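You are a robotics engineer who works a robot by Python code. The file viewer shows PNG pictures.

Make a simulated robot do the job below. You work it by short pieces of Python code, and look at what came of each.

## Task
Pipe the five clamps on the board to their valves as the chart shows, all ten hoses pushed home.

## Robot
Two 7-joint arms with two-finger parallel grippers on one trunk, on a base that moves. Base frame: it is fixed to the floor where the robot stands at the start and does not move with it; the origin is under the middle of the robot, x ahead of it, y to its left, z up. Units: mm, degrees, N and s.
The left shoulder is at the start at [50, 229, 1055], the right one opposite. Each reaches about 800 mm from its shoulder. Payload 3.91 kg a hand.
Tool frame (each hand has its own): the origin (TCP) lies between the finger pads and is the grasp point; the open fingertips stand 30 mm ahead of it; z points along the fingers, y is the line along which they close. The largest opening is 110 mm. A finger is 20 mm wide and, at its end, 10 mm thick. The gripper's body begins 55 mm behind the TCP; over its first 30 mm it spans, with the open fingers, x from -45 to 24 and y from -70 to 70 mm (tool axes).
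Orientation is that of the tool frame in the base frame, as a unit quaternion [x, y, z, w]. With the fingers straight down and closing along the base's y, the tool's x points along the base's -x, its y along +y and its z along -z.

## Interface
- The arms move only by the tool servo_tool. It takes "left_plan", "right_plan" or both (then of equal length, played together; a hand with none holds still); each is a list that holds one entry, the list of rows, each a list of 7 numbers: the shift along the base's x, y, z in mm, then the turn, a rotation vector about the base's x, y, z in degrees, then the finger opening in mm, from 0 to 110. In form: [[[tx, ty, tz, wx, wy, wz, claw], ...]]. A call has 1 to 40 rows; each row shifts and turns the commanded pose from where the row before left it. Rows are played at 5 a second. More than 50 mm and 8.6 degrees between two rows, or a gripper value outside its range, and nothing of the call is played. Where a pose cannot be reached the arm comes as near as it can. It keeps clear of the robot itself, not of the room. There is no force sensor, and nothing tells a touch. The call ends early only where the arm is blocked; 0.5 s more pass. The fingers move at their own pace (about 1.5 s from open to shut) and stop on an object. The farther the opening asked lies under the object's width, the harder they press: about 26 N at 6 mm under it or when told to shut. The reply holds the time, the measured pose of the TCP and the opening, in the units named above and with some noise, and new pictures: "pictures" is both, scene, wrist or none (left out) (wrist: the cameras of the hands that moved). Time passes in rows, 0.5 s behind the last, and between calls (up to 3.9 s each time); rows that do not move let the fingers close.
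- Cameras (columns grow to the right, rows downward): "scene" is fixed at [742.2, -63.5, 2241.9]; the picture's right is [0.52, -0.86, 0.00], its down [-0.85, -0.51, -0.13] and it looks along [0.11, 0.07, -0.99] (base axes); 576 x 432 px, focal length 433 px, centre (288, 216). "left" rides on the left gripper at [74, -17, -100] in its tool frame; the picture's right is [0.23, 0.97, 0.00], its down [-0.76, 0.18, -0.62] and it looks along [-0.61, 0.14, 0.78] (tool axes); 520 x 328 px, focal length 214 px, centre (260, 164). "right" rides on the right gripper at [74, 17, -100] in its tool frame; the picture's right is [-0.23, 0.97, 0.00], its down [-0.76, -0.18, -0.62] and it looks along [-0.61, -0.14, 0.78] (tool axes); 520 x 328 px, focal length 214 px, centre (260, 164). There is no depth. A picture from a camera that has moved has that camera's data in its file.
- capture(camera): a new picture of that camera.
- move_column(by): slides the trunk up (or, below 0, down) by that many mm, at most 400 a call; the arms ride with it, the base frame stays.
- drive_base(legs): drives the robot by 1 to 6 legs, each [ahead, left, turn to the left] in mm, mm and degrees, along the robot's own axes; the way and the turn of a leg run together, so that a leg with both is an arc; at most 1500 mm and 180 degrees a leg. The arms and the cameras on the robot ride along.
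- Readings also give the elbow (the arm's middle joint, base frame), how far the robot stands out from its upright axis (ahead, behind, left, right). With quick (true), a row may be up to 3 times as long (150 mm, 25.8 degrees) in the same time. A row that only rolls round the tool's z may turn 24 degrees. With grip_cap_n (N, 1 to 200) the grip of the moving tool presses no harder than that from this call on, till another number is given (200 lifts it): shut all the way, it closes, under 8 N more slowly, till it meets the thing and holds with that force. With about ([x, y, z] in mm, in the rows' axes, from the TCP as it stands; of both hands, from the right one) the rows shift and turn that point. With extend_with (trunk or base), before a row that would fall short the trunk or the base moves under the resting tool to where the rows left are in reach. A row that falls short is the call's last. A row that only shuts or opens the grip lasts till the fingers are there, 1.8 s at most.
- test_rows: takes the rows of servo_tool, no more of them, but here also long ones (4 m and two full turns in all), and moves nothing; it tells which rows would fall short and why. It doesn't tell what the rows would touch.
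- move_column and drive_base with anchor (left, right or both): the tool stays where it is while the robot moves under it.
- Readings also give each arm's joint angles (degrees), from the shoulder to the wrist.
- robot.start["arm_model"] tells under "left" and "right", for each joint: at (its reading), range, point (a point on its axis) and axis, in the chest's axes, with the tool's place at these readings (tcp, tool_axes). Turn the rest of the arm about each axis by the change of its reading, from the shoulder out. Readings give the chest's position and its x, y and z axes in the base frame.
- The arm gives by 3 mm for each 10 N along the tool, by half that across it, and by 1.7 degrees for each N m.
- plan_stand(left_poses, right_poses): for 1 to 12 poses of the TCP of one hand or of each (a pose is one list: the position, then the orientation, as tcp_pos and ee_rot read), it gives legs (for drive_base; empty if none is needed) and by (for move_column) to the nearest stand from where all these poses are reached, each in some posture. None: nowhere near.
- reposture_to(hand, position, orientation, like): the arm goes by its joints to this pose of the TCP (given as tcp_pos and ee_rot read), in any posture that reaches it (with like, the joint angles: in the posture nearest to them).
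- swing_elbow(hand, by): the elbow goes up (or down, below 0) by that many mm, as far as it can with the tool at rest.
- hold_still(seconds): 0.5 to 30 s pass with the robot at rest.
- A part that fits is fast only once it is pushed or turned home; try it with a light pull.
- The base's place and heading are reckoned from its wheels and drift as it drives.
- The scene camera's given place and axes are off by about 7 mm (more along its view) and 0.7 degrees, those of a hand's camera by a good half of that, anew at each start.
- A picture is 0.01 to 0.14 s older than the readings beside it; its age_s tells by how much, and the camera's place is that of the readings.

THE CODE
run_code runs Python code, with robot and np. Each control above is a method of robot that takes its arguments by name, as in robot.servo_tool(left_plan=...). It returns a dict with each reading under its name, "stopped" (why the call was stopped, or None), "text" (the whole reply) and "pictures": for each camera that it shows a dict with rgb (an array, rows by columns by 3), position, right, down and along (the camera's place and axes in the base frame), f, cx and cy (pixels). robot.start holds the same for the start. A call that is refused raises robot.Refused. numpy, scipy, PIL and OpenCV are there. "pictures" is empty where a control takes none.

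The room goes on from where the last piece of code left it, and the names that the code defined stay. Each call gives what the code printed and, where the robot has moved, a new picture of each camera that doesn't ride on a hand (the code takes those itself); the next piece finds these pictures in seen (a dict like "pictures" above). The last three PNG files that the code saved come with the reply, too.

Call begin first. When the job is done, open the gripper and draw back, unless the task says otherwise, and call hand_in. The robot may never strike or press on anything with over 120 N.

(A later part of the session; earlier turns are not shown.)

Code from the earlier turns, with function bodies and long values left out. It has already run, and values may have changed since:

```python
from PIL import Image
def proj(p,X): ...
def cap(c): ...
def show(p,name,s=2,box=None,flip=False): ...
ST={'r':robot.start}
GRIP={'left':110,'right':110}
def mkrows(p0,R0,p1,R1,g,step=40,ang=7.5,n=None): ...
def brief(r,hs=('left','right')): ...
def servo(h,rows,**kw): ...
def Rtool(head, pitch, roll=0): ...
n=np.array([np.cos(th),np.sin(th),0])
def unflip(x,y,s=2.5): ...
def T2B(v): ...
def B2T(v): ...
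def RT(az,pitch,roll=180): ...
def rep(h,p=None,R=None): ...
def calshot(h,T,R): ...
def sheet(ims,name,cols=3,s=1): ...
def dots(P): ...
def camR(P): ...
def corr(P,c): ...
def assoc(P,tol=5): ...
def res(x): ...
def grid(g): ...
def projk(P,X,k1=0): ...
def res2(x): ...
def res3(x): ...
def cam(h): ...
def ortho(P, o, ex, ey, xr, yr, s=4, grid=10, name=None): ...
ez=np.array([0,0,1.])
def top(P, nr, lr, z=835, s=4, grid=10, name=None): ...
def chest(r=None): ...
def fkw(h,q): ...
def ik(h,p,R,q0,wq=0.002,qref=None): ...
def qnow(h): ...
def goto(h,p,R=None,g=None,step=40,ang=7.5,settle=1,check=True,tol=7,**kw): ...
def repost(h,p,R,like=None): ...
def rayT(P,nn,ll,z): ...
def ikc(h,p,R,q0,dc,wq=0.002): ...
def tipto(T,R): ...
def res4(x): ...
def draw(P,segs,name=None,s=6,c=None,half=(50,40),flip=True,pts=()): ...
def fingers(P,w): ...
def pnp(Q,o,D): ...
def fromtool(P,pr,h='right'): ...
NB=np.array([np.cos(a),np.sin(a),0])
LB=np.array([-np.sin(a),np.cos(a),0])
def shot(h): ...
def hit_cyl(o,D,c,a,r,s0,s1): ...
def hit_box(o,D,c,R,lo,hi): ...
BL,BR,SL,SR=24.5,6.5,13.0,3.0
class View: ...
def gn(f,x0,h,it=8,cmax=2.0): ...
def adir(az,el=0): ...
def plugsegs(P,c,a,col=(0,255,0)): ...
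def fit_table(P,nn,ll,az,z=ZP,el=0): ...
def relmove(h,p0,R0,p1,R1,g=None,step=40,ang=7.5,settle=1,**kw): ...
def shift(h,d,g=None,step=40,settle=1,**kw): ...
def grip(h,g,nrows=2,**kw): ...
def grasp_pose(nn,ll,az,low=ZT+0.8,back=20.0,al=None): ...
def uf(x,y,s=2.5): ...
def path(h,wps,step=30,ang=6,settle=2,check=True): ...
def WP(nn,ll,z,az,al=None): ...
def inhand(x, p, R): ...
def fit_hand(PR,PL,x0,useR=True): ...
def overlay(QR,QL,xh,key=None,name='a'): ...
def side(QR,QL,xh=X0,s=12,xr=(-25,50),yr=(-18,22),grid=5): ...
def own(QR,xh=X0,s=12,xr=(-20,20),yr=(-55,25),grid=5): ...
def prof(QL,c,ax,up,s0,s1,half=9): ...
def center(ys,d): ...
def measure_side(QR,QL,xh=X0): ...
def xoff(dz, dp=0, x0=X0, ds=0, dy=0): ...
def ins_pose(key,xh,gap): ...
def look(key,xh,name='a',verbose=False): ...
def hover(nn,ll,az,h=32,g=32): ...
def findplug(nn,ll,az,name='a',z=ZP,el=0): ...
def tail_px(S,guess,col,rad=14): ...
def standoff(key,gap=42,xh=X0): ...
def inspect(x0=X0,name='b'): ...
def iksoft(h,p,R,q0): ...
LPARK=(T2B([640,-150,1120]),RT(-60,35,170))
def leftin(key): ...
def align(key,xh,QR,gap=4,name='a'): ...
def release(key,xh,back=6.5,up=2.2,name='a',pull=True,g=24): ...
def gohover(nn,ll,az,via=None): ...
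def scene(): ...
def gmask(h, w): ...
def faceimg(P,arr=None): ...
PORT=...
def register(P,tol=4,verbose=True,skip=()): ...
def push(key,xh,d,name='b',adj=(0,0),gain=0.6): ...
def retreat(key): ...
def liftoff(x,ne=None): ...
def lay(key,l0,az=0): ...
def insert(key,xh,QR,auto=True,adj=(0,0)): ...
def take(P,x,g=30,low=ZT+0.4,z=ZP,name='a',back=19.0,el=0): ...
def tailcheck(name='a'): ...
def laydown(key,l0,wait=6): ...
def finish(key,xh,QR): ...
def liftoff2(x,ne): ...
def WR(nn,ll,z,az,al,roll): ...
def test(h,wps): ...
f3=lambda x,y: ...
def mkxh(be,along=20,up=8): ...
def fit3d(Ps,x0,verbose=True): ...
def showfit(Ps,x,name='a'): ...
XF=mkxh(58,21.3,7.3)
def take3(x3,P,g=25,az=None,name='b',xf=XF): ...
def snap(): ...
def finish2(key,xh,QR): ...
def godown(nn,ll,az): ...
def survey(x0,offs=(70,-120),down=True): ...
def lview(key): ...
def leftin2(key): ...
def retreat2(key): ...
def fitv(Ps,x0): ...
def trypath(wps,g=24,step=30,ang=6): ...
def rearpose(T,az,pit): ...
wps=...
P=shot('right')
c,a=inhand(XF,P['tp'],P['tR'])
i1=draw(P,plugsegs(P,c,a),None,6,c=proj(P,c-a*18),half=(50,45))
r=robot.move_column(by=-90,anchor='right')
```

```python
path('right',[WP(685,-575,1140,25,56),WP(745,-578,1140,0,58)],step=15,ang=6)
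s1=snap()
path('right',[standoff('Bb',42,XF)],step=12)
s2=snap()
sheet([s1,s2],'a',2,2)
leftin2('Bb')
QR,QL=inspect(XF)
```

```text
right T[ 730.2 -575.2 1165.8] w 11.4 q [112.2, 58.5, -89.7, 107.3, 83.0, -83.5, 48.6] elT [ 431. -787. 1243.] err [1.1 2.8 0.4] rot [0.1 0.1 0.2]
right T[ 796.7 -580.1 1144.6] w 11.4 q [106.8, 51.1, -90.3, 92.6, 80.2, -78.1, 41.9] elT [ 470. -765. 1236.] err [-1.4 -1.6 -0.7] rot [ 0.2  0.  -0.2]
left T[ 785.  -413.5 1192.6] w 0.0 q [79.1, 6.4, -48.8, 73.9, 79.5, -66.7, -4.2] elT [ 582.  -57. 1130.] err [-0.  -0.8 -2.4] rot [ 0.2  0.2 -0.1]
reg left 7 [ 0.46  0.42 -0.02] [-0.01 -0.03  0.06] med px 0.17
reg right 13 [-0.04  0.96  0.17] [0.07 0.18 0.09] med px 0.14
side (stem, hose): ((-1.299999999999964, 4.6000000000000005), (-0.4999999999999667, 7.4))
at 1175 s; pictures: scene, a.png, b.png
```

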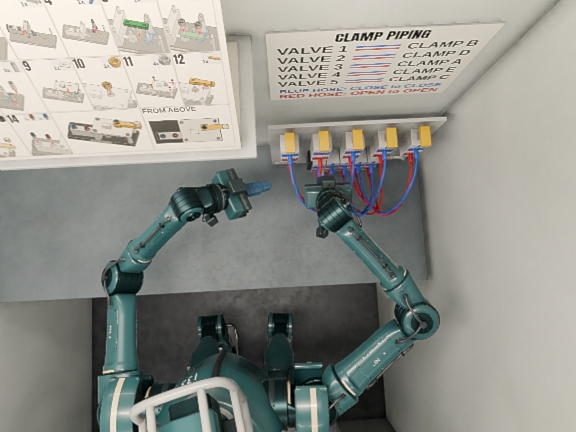

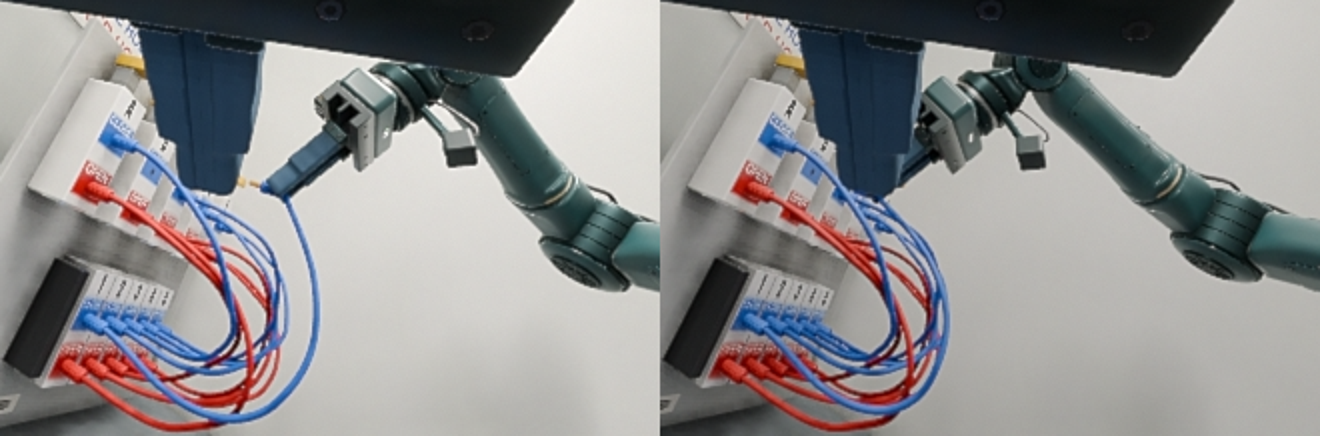

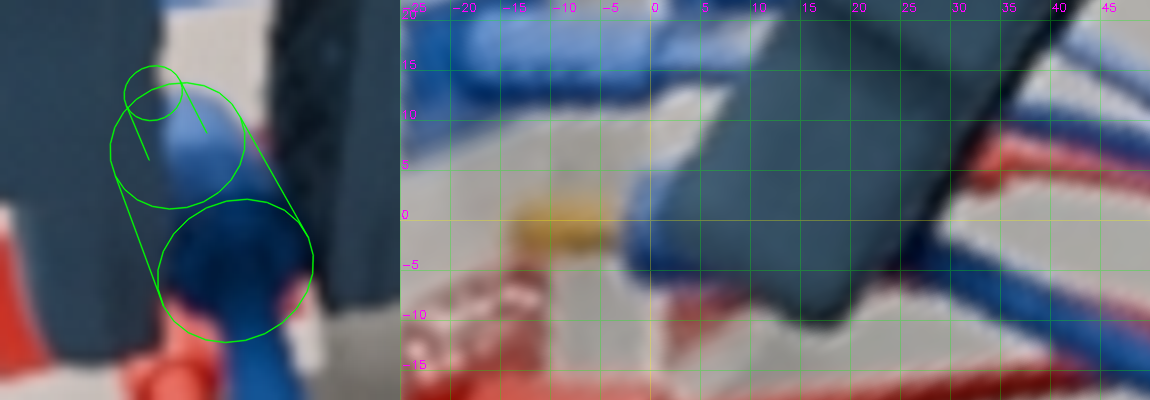

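```python
finish2('Bb',xoff(-0.3,dp=0.5,ds=-0.3,x0=XF),QR)
```

```text
Bb tip rel port: depth -3.3 left -1.0 up 0.8 axis yaw -0.3 pitch 0.1
Bb tip rel port: depth -3.3 left 0.1 up -0.2 axis yaw -0.3 pitch 0.1
Bb tip rel port: depth 2.6 left 0.0 up 0.1 axis yaw -0.3 pitch 0.0
few patches left
Bb tip rel port: depth 12.4 left 0.1 up 0.0 axis yaw -0.1 pitch -0.6
Bb tip rel port: depth 12.5 left 0.2 up 0.0 axis yaw -0.2 pitch 0.2
Bb tip rel port: depth 12.5 left 0.2 up 0.0 axis yaw -0.2 pitch 0.3
True
left T[ 694.5 -288.5 1091.9] w 0.0 q [43.9, 32.3, -36.2, 108.9, 92.5, -53.3, -21.0] elT [470.  82. 996.] err [4.5 1.5 1.9] rot [-0.3  0.   0. ]
right T[ 642.1 -575.3 1232. ] w 23.3 q [120.8, 65.2, -81.6, 119.9, 90.7, -94.9, 54.5] elT [ 393. -806. 1258.] err [-0.7  2.4 -2.6] rot [-0.2 -0.2 -0.5]
at 1189 s; pictures: scene, seat.png, b.png
```

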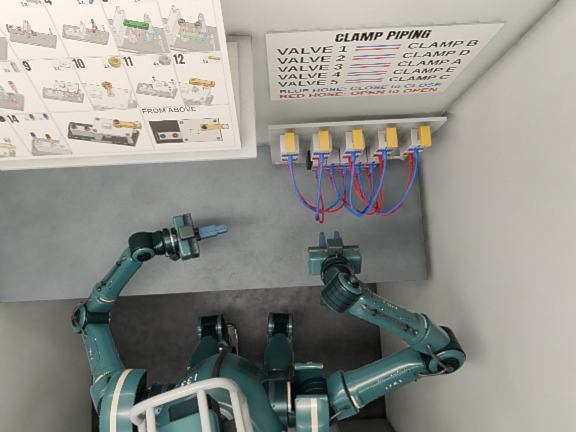

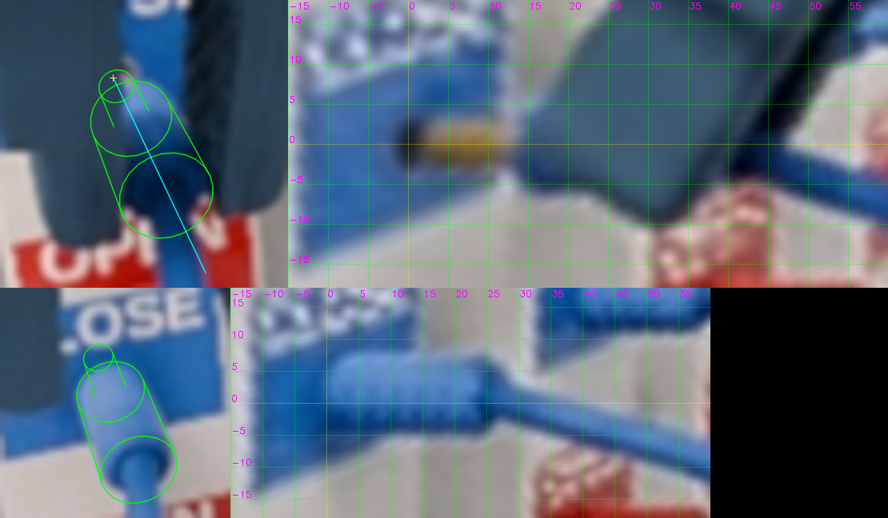

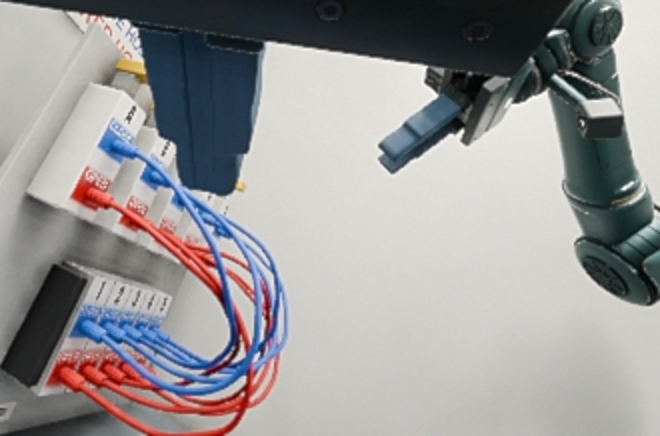

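```python
GRIP['right']=110
ims={}
QS={}
for k,ll in (('A',-480),('B',-562),('C',-646),('D',-730),('E',-790)):
    wp=[WP(790,ll,1172,0,84)]
    if k=='A': wp=[WP(720,-520,1210,0,75)]+wp
    path('right',wp,step=25,settle=3)
    Q=register(shot('right'));QS[k]=Q
    for c in 'br':
        ims[k+c]=ortho(Q,PORT[k+c],-LB,NB,(-16,16),(-42,8),8,5)
sheet([ims[k+'b'] for k in 'ABCDE']+[ims[k+'r'] for k in 'ABCDE'],'a',5)
Image.fromarray(QS['C']['rgb'][::-1,::-1]).resize((1300,820),Image.BICUBIC).save('b.png')
```

```text
right T[ 787.3 -480.8 1202.6] w 109.9 q [113.0, 24.5, -90.0, 61.6, 100.6, -103.3, 37.9] elT [ 533. -646. 1294.] err [ 0.4 -0.8  0.8] rot [ 0.2 -0.1 -0.2]
reg right 3 [-0.36  0.84 -1.01] [-0.03  0.03  0.  ] med px 0.14
right T[ 786.9 -563.4 1202.7] w 109.9 q [114.2, 33.2, -91.8, 61.9, 100.0, -104.2, 29.3] elT [ 514. -687. 1288.] err [-0.  -1.4  0.9] rot [ 0.3 -0.1 -0.2]
reg right 6 [-0.47  1.19 -0.81] [-0.04  0.03  0.09] med px 0.05
right T[ 786.3 -645.7 1202.1] w 109.9 q [113.7, 39.3, -91.3, 57.2, 96.0, -106.1, 17.8] elT [ 497. -717. 1280.] err [-0.6  0.3  0.3] rot [-0.4  0.4  0.3]
reg right 9 [ 0.21  1.1  -0.81] [-0.01 -0.08  0.04] med px 0.14
right T[ 785.7 -730.5 1199.3] w 109.9 q [113.6, 42.3, -92.1, 46.0, 92.7, -106.3, 3.0] elT [ 491. -729. 1276.] err [-1.1 -0.5 -2.5] rot [-0.1  0.3  0.3]
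reg right 8 [0.67 0.96 0.19] [ 0.02 -0.04  0.02] med px 0.13
right T[ 787.4 -789.1 1203. ] w 109.9 q [113.5, 39.6, -92.1, 29.5, 89.0, -106.0, -10.7] elT [ 498. -714. 1280.] err [0.5 0.9 1.2] rot [ 0.1 -0.4 -0.2]
reg right 4 [-0.69  0.48 -0.16] [ 0.    0.06 -0.02] med px 0.1
at 1197 s; pictures: scene, a.png, b.png
```

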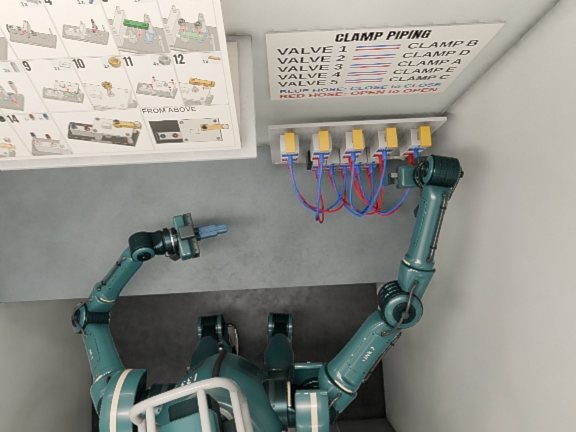

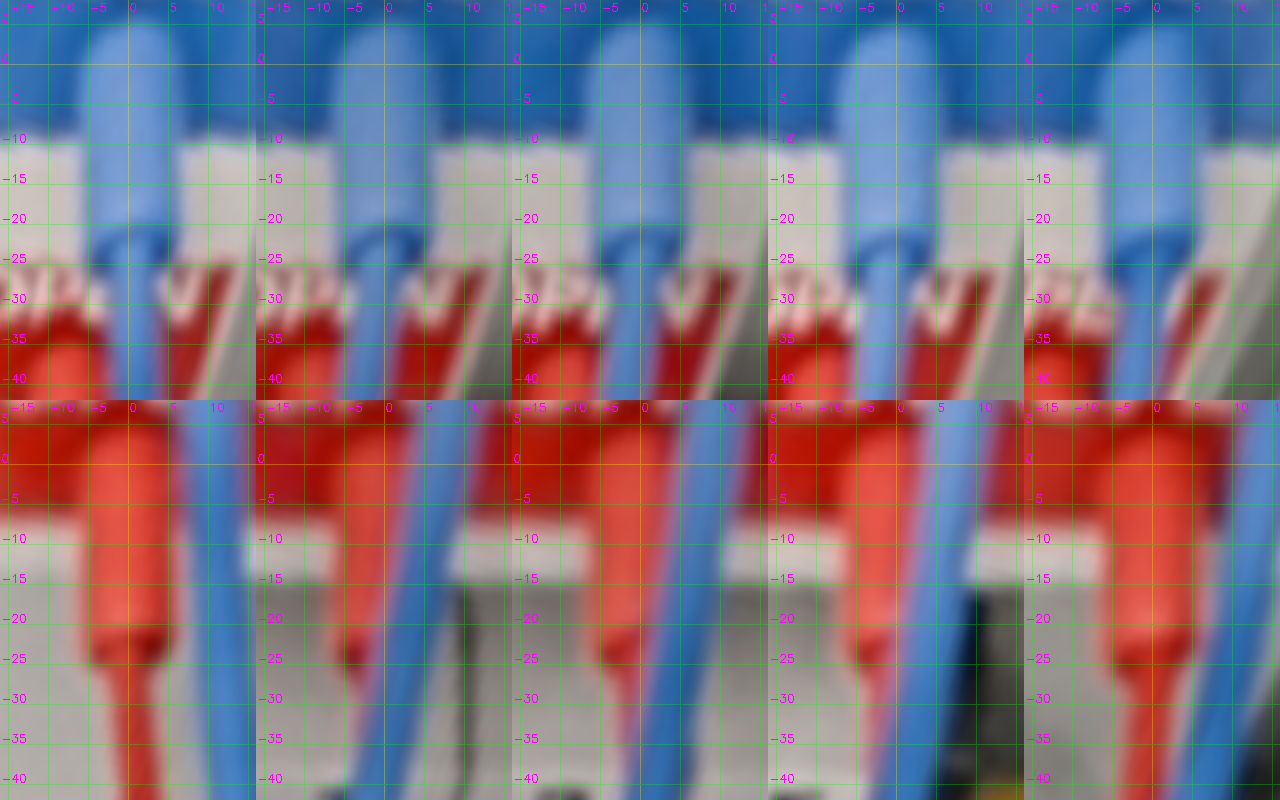

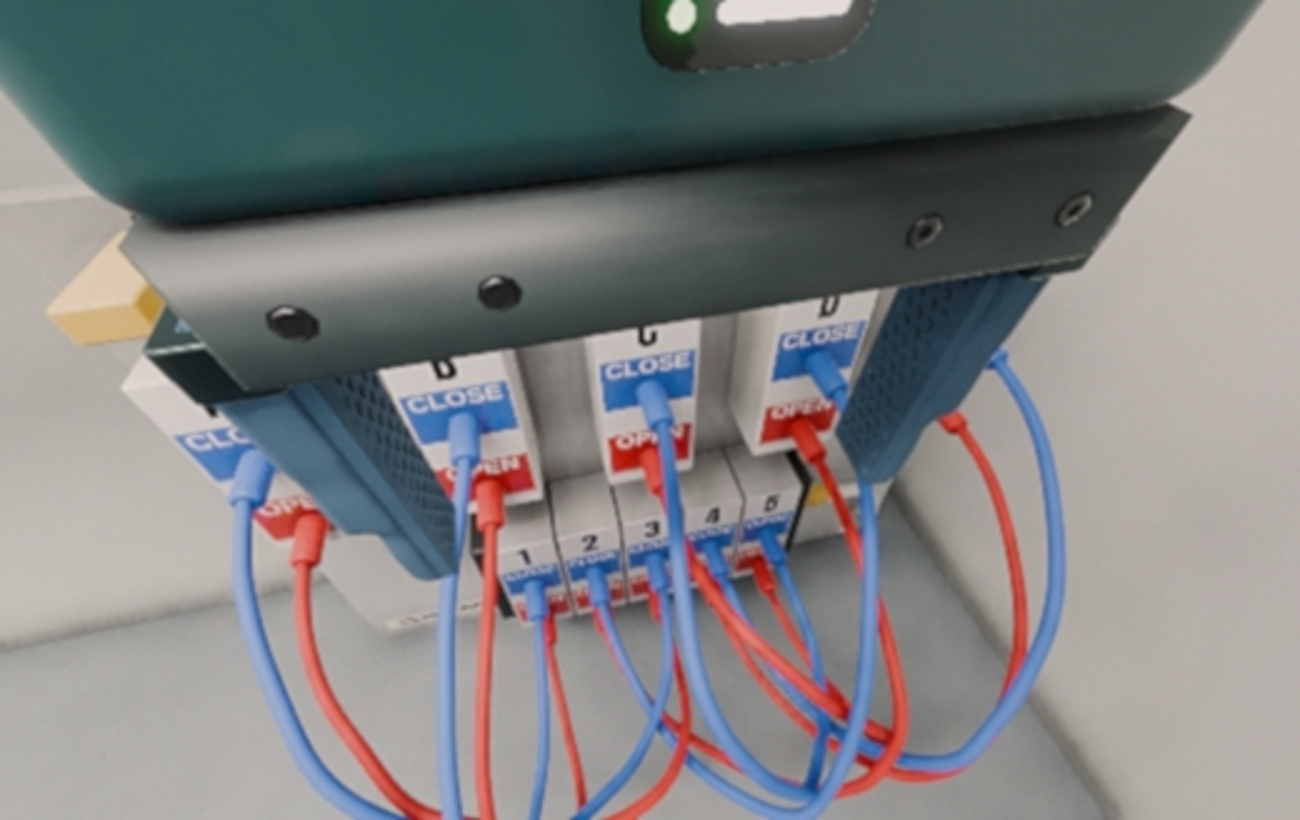

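```python
path('right',[WP(720,-740,1190,0,72),WP(660,-660,1150,0,50)],step=25,settle=3)
Q1=register(shot('right'))
Image.fromarray(Q1['rgb'][::-1,::-1]).resize((1300,820),Image.BICUBIC).save('a.png')
ims=[ortho(Q1,PORT[k+c],-LB,NB,(-16,16),(-42,8),8,5) for c in 'br' for k in '12345']
sheet(ims,'b',5)
S=cap('scene');show(S,'c',5,box=(255,10,515,235))
```

```text
right T[ 642.4 -660.5 1174.8] w 109.9 q [114.3, 84.5, -85.1, 125.4, 82.6, -82.1, 41.0] elT [ 310. -838. 1203.] err [ 1.7 -0.5  1.8] rot [-0.   0.1 -0.2]
reg right 16 [-0.86  0.62  0.04] [0.11 0.22 0.04] med px 0.25
at 1200 s; pictures: scene, a.png, b.png, c.png
```

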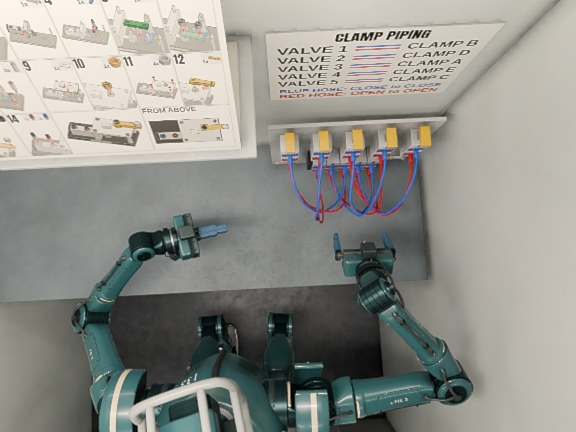

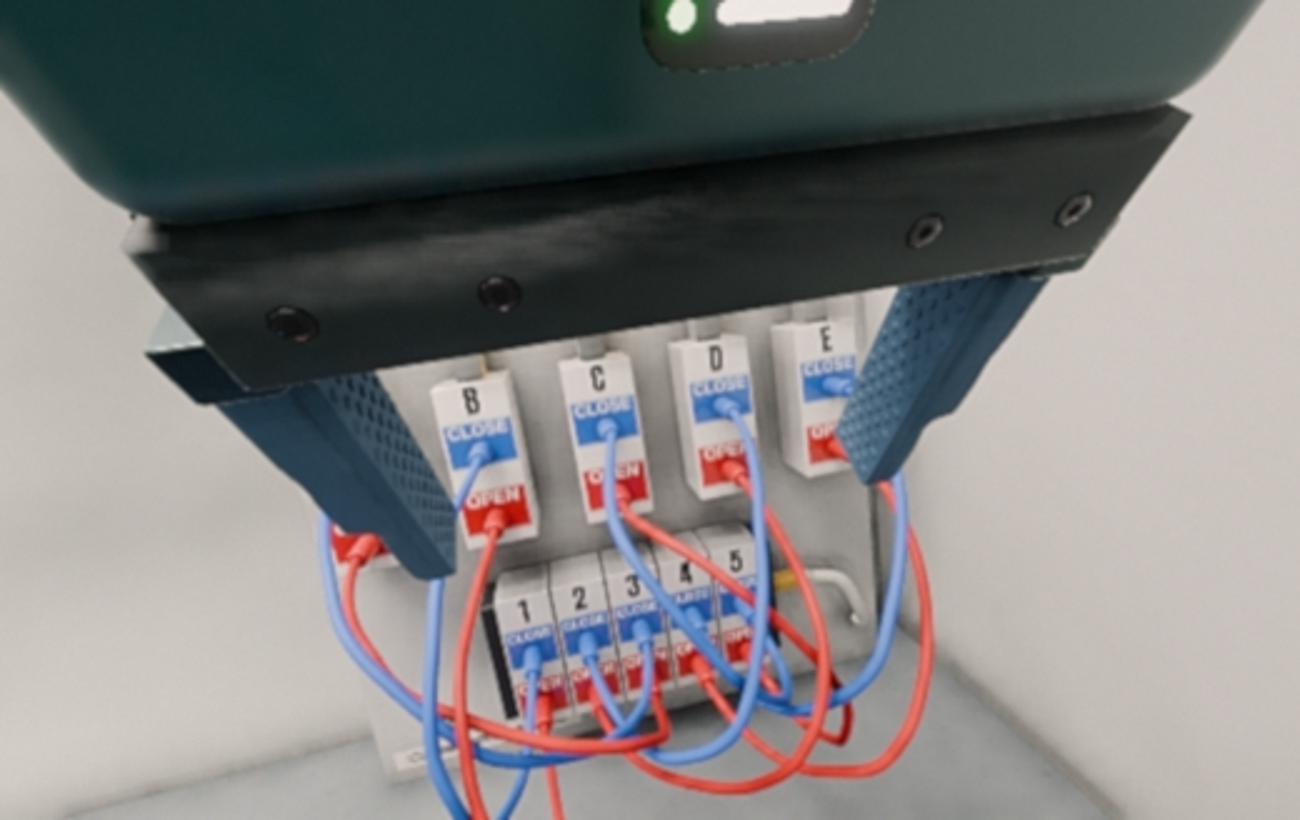

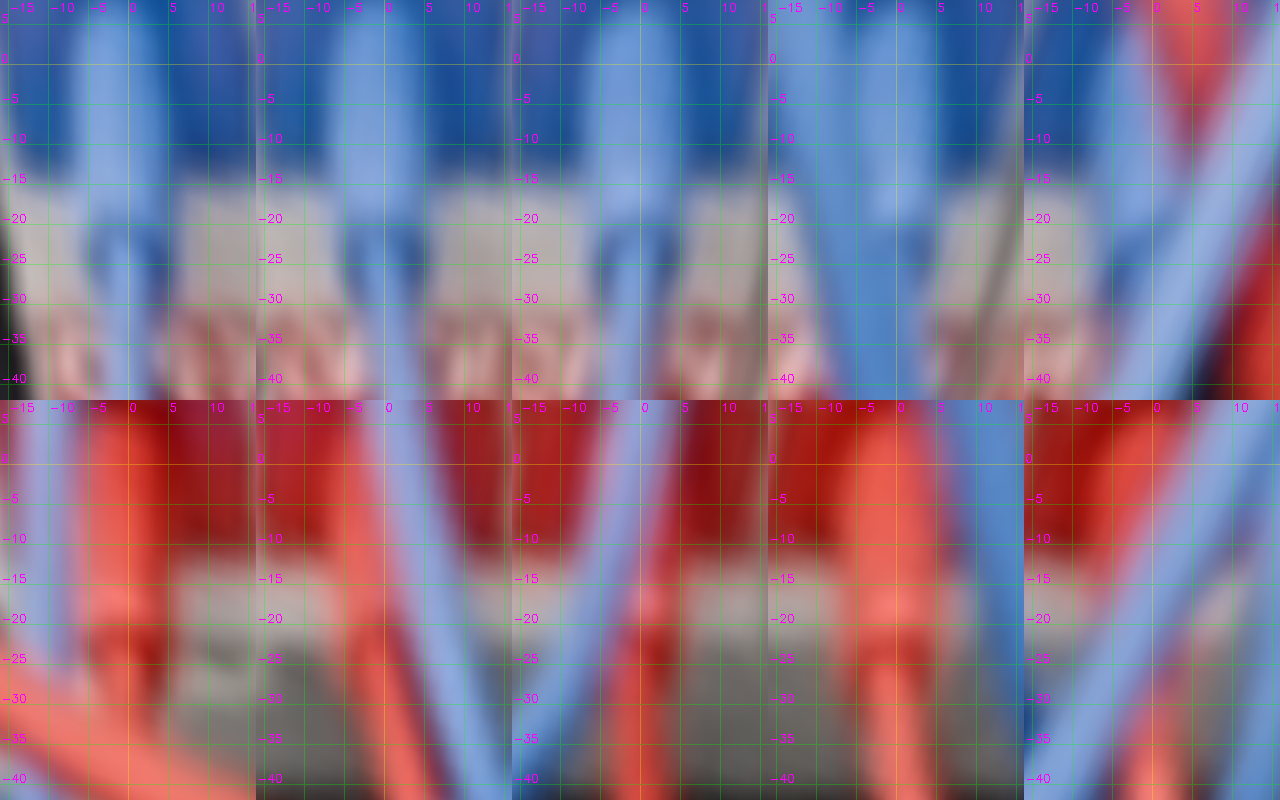

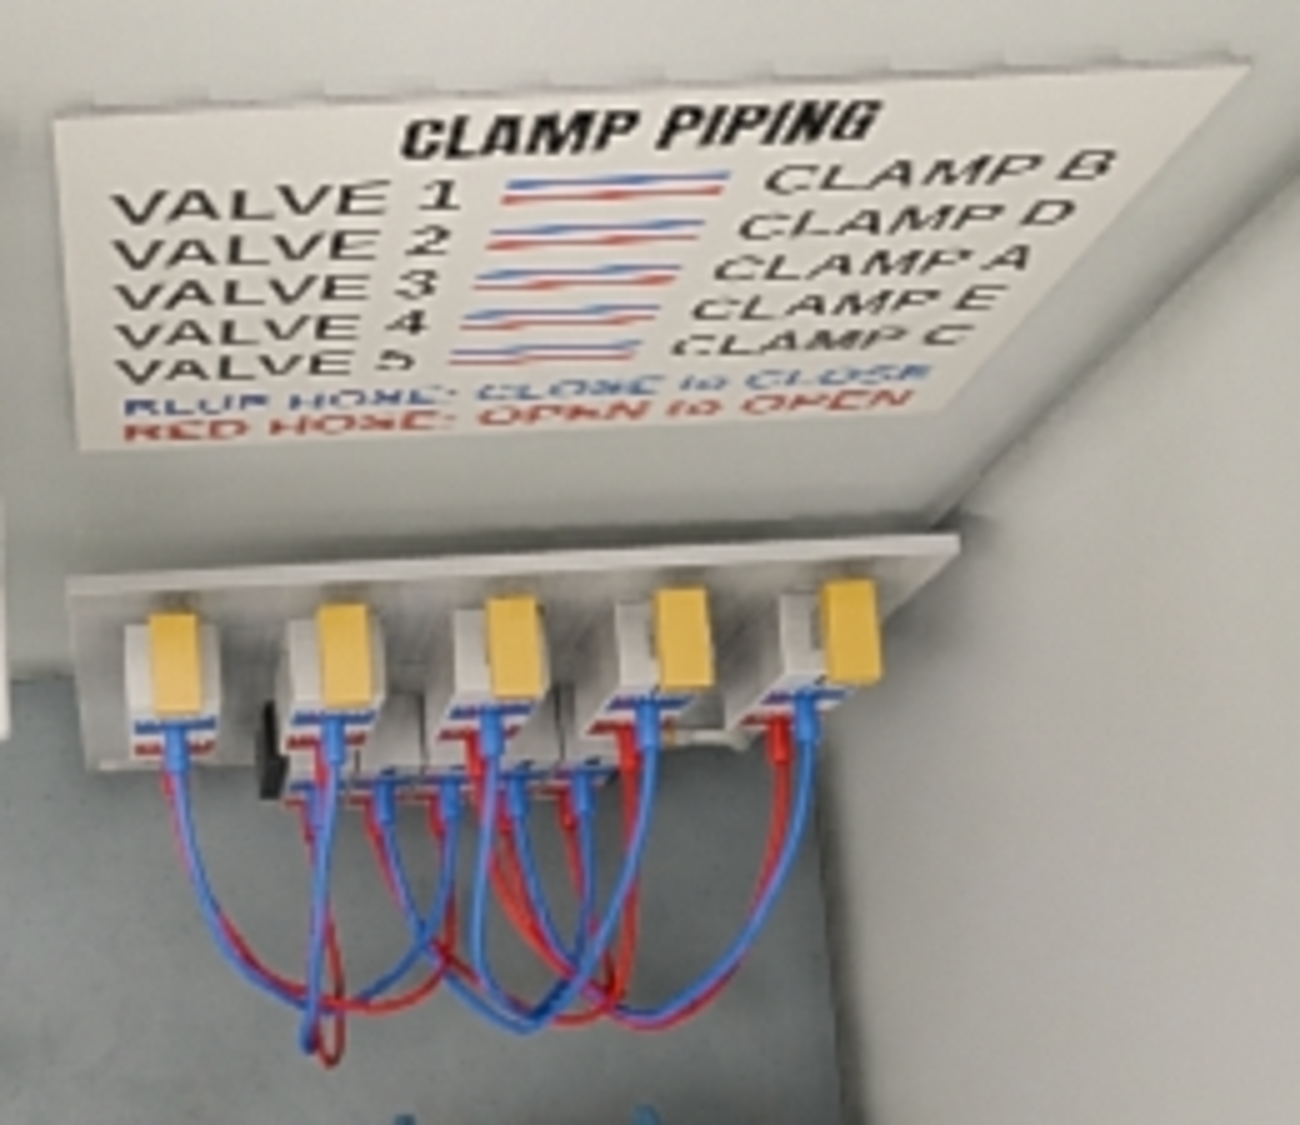

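```python
grip('left',100,2)
path('left',[LPARK],step=30)
path('right',[WP(600,-660,1170,0,50)],step=25)
r=robot.hold_still(seconds=5);ST['r']=r
print(r['left_width'],r['right_width'])
Q1=shot('right')
Image.fromarray(Q1['rgb'][::-1,::-1]).resize((1300,820),Image.BICUBIC).save('a.png')
```

```text
left T[ 636.8 -149.7 1119.2] w 100.1 q [44.8, 60.7, -26.2, 129.4, 90.3, -65.0, 6.5] elT [ 398.  191. 1080.] err [-3.2  0.3 -0.8] rot [ 0.2 -0.1 -0.2]
right T[ 579.3 -659.7 1193.4] w 109.9 q [118.0, 92.3, -78.6, 133.5, 90.5, -88.7, 40.9] elT [ 273. -841. 1188.] err [-1.4  0.3  0.4] rot [0.3 0.1 0.3]
100.1 109.9
at 1210 s; pictures: scene, a.png
```

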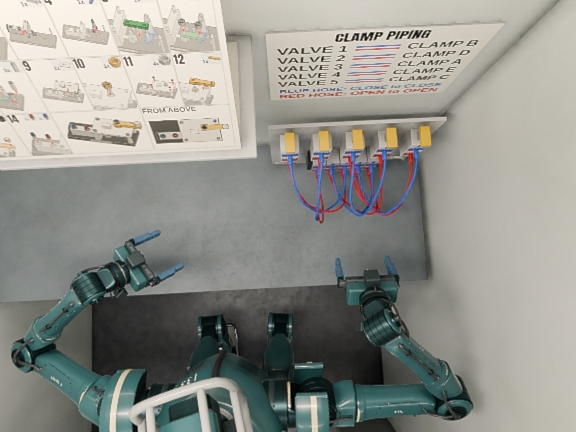

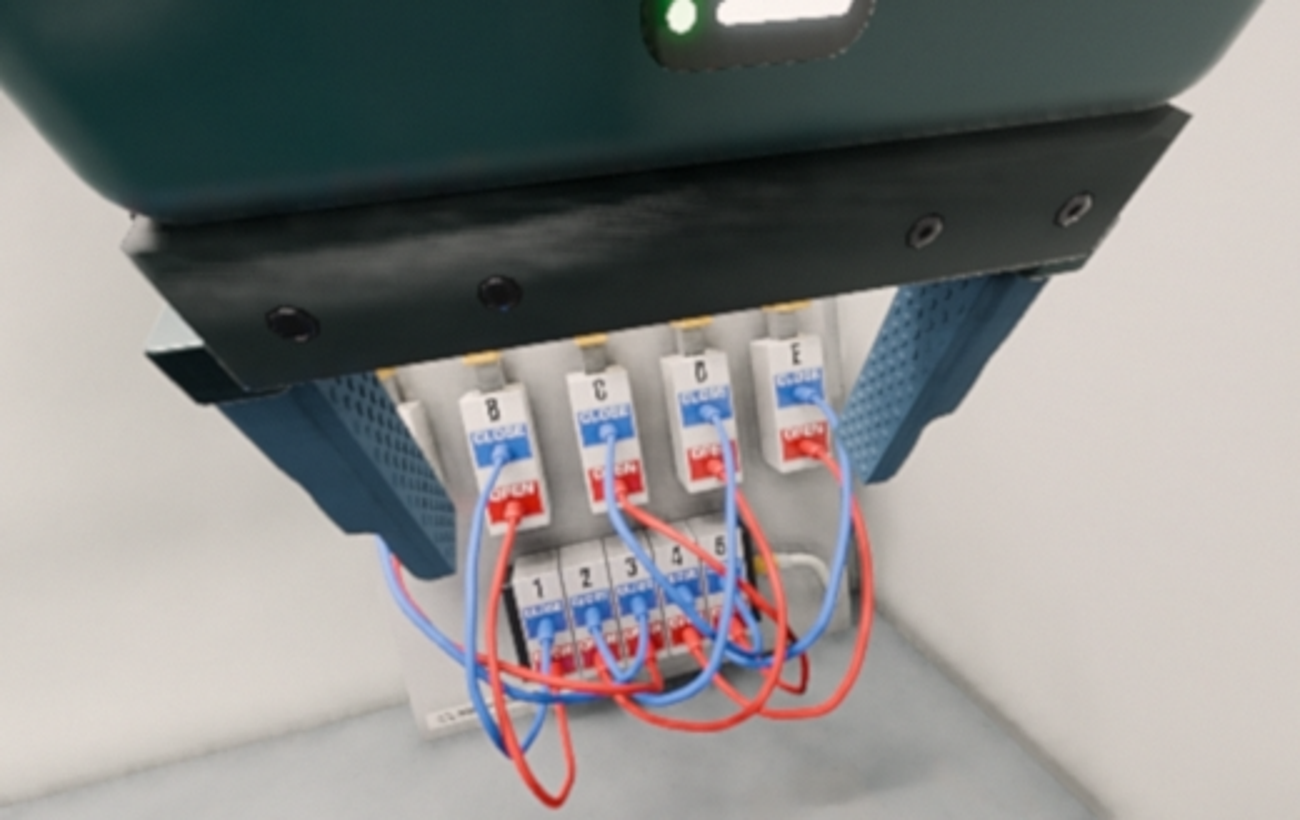

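Request:
hand_in()

```text
Handed in.
```

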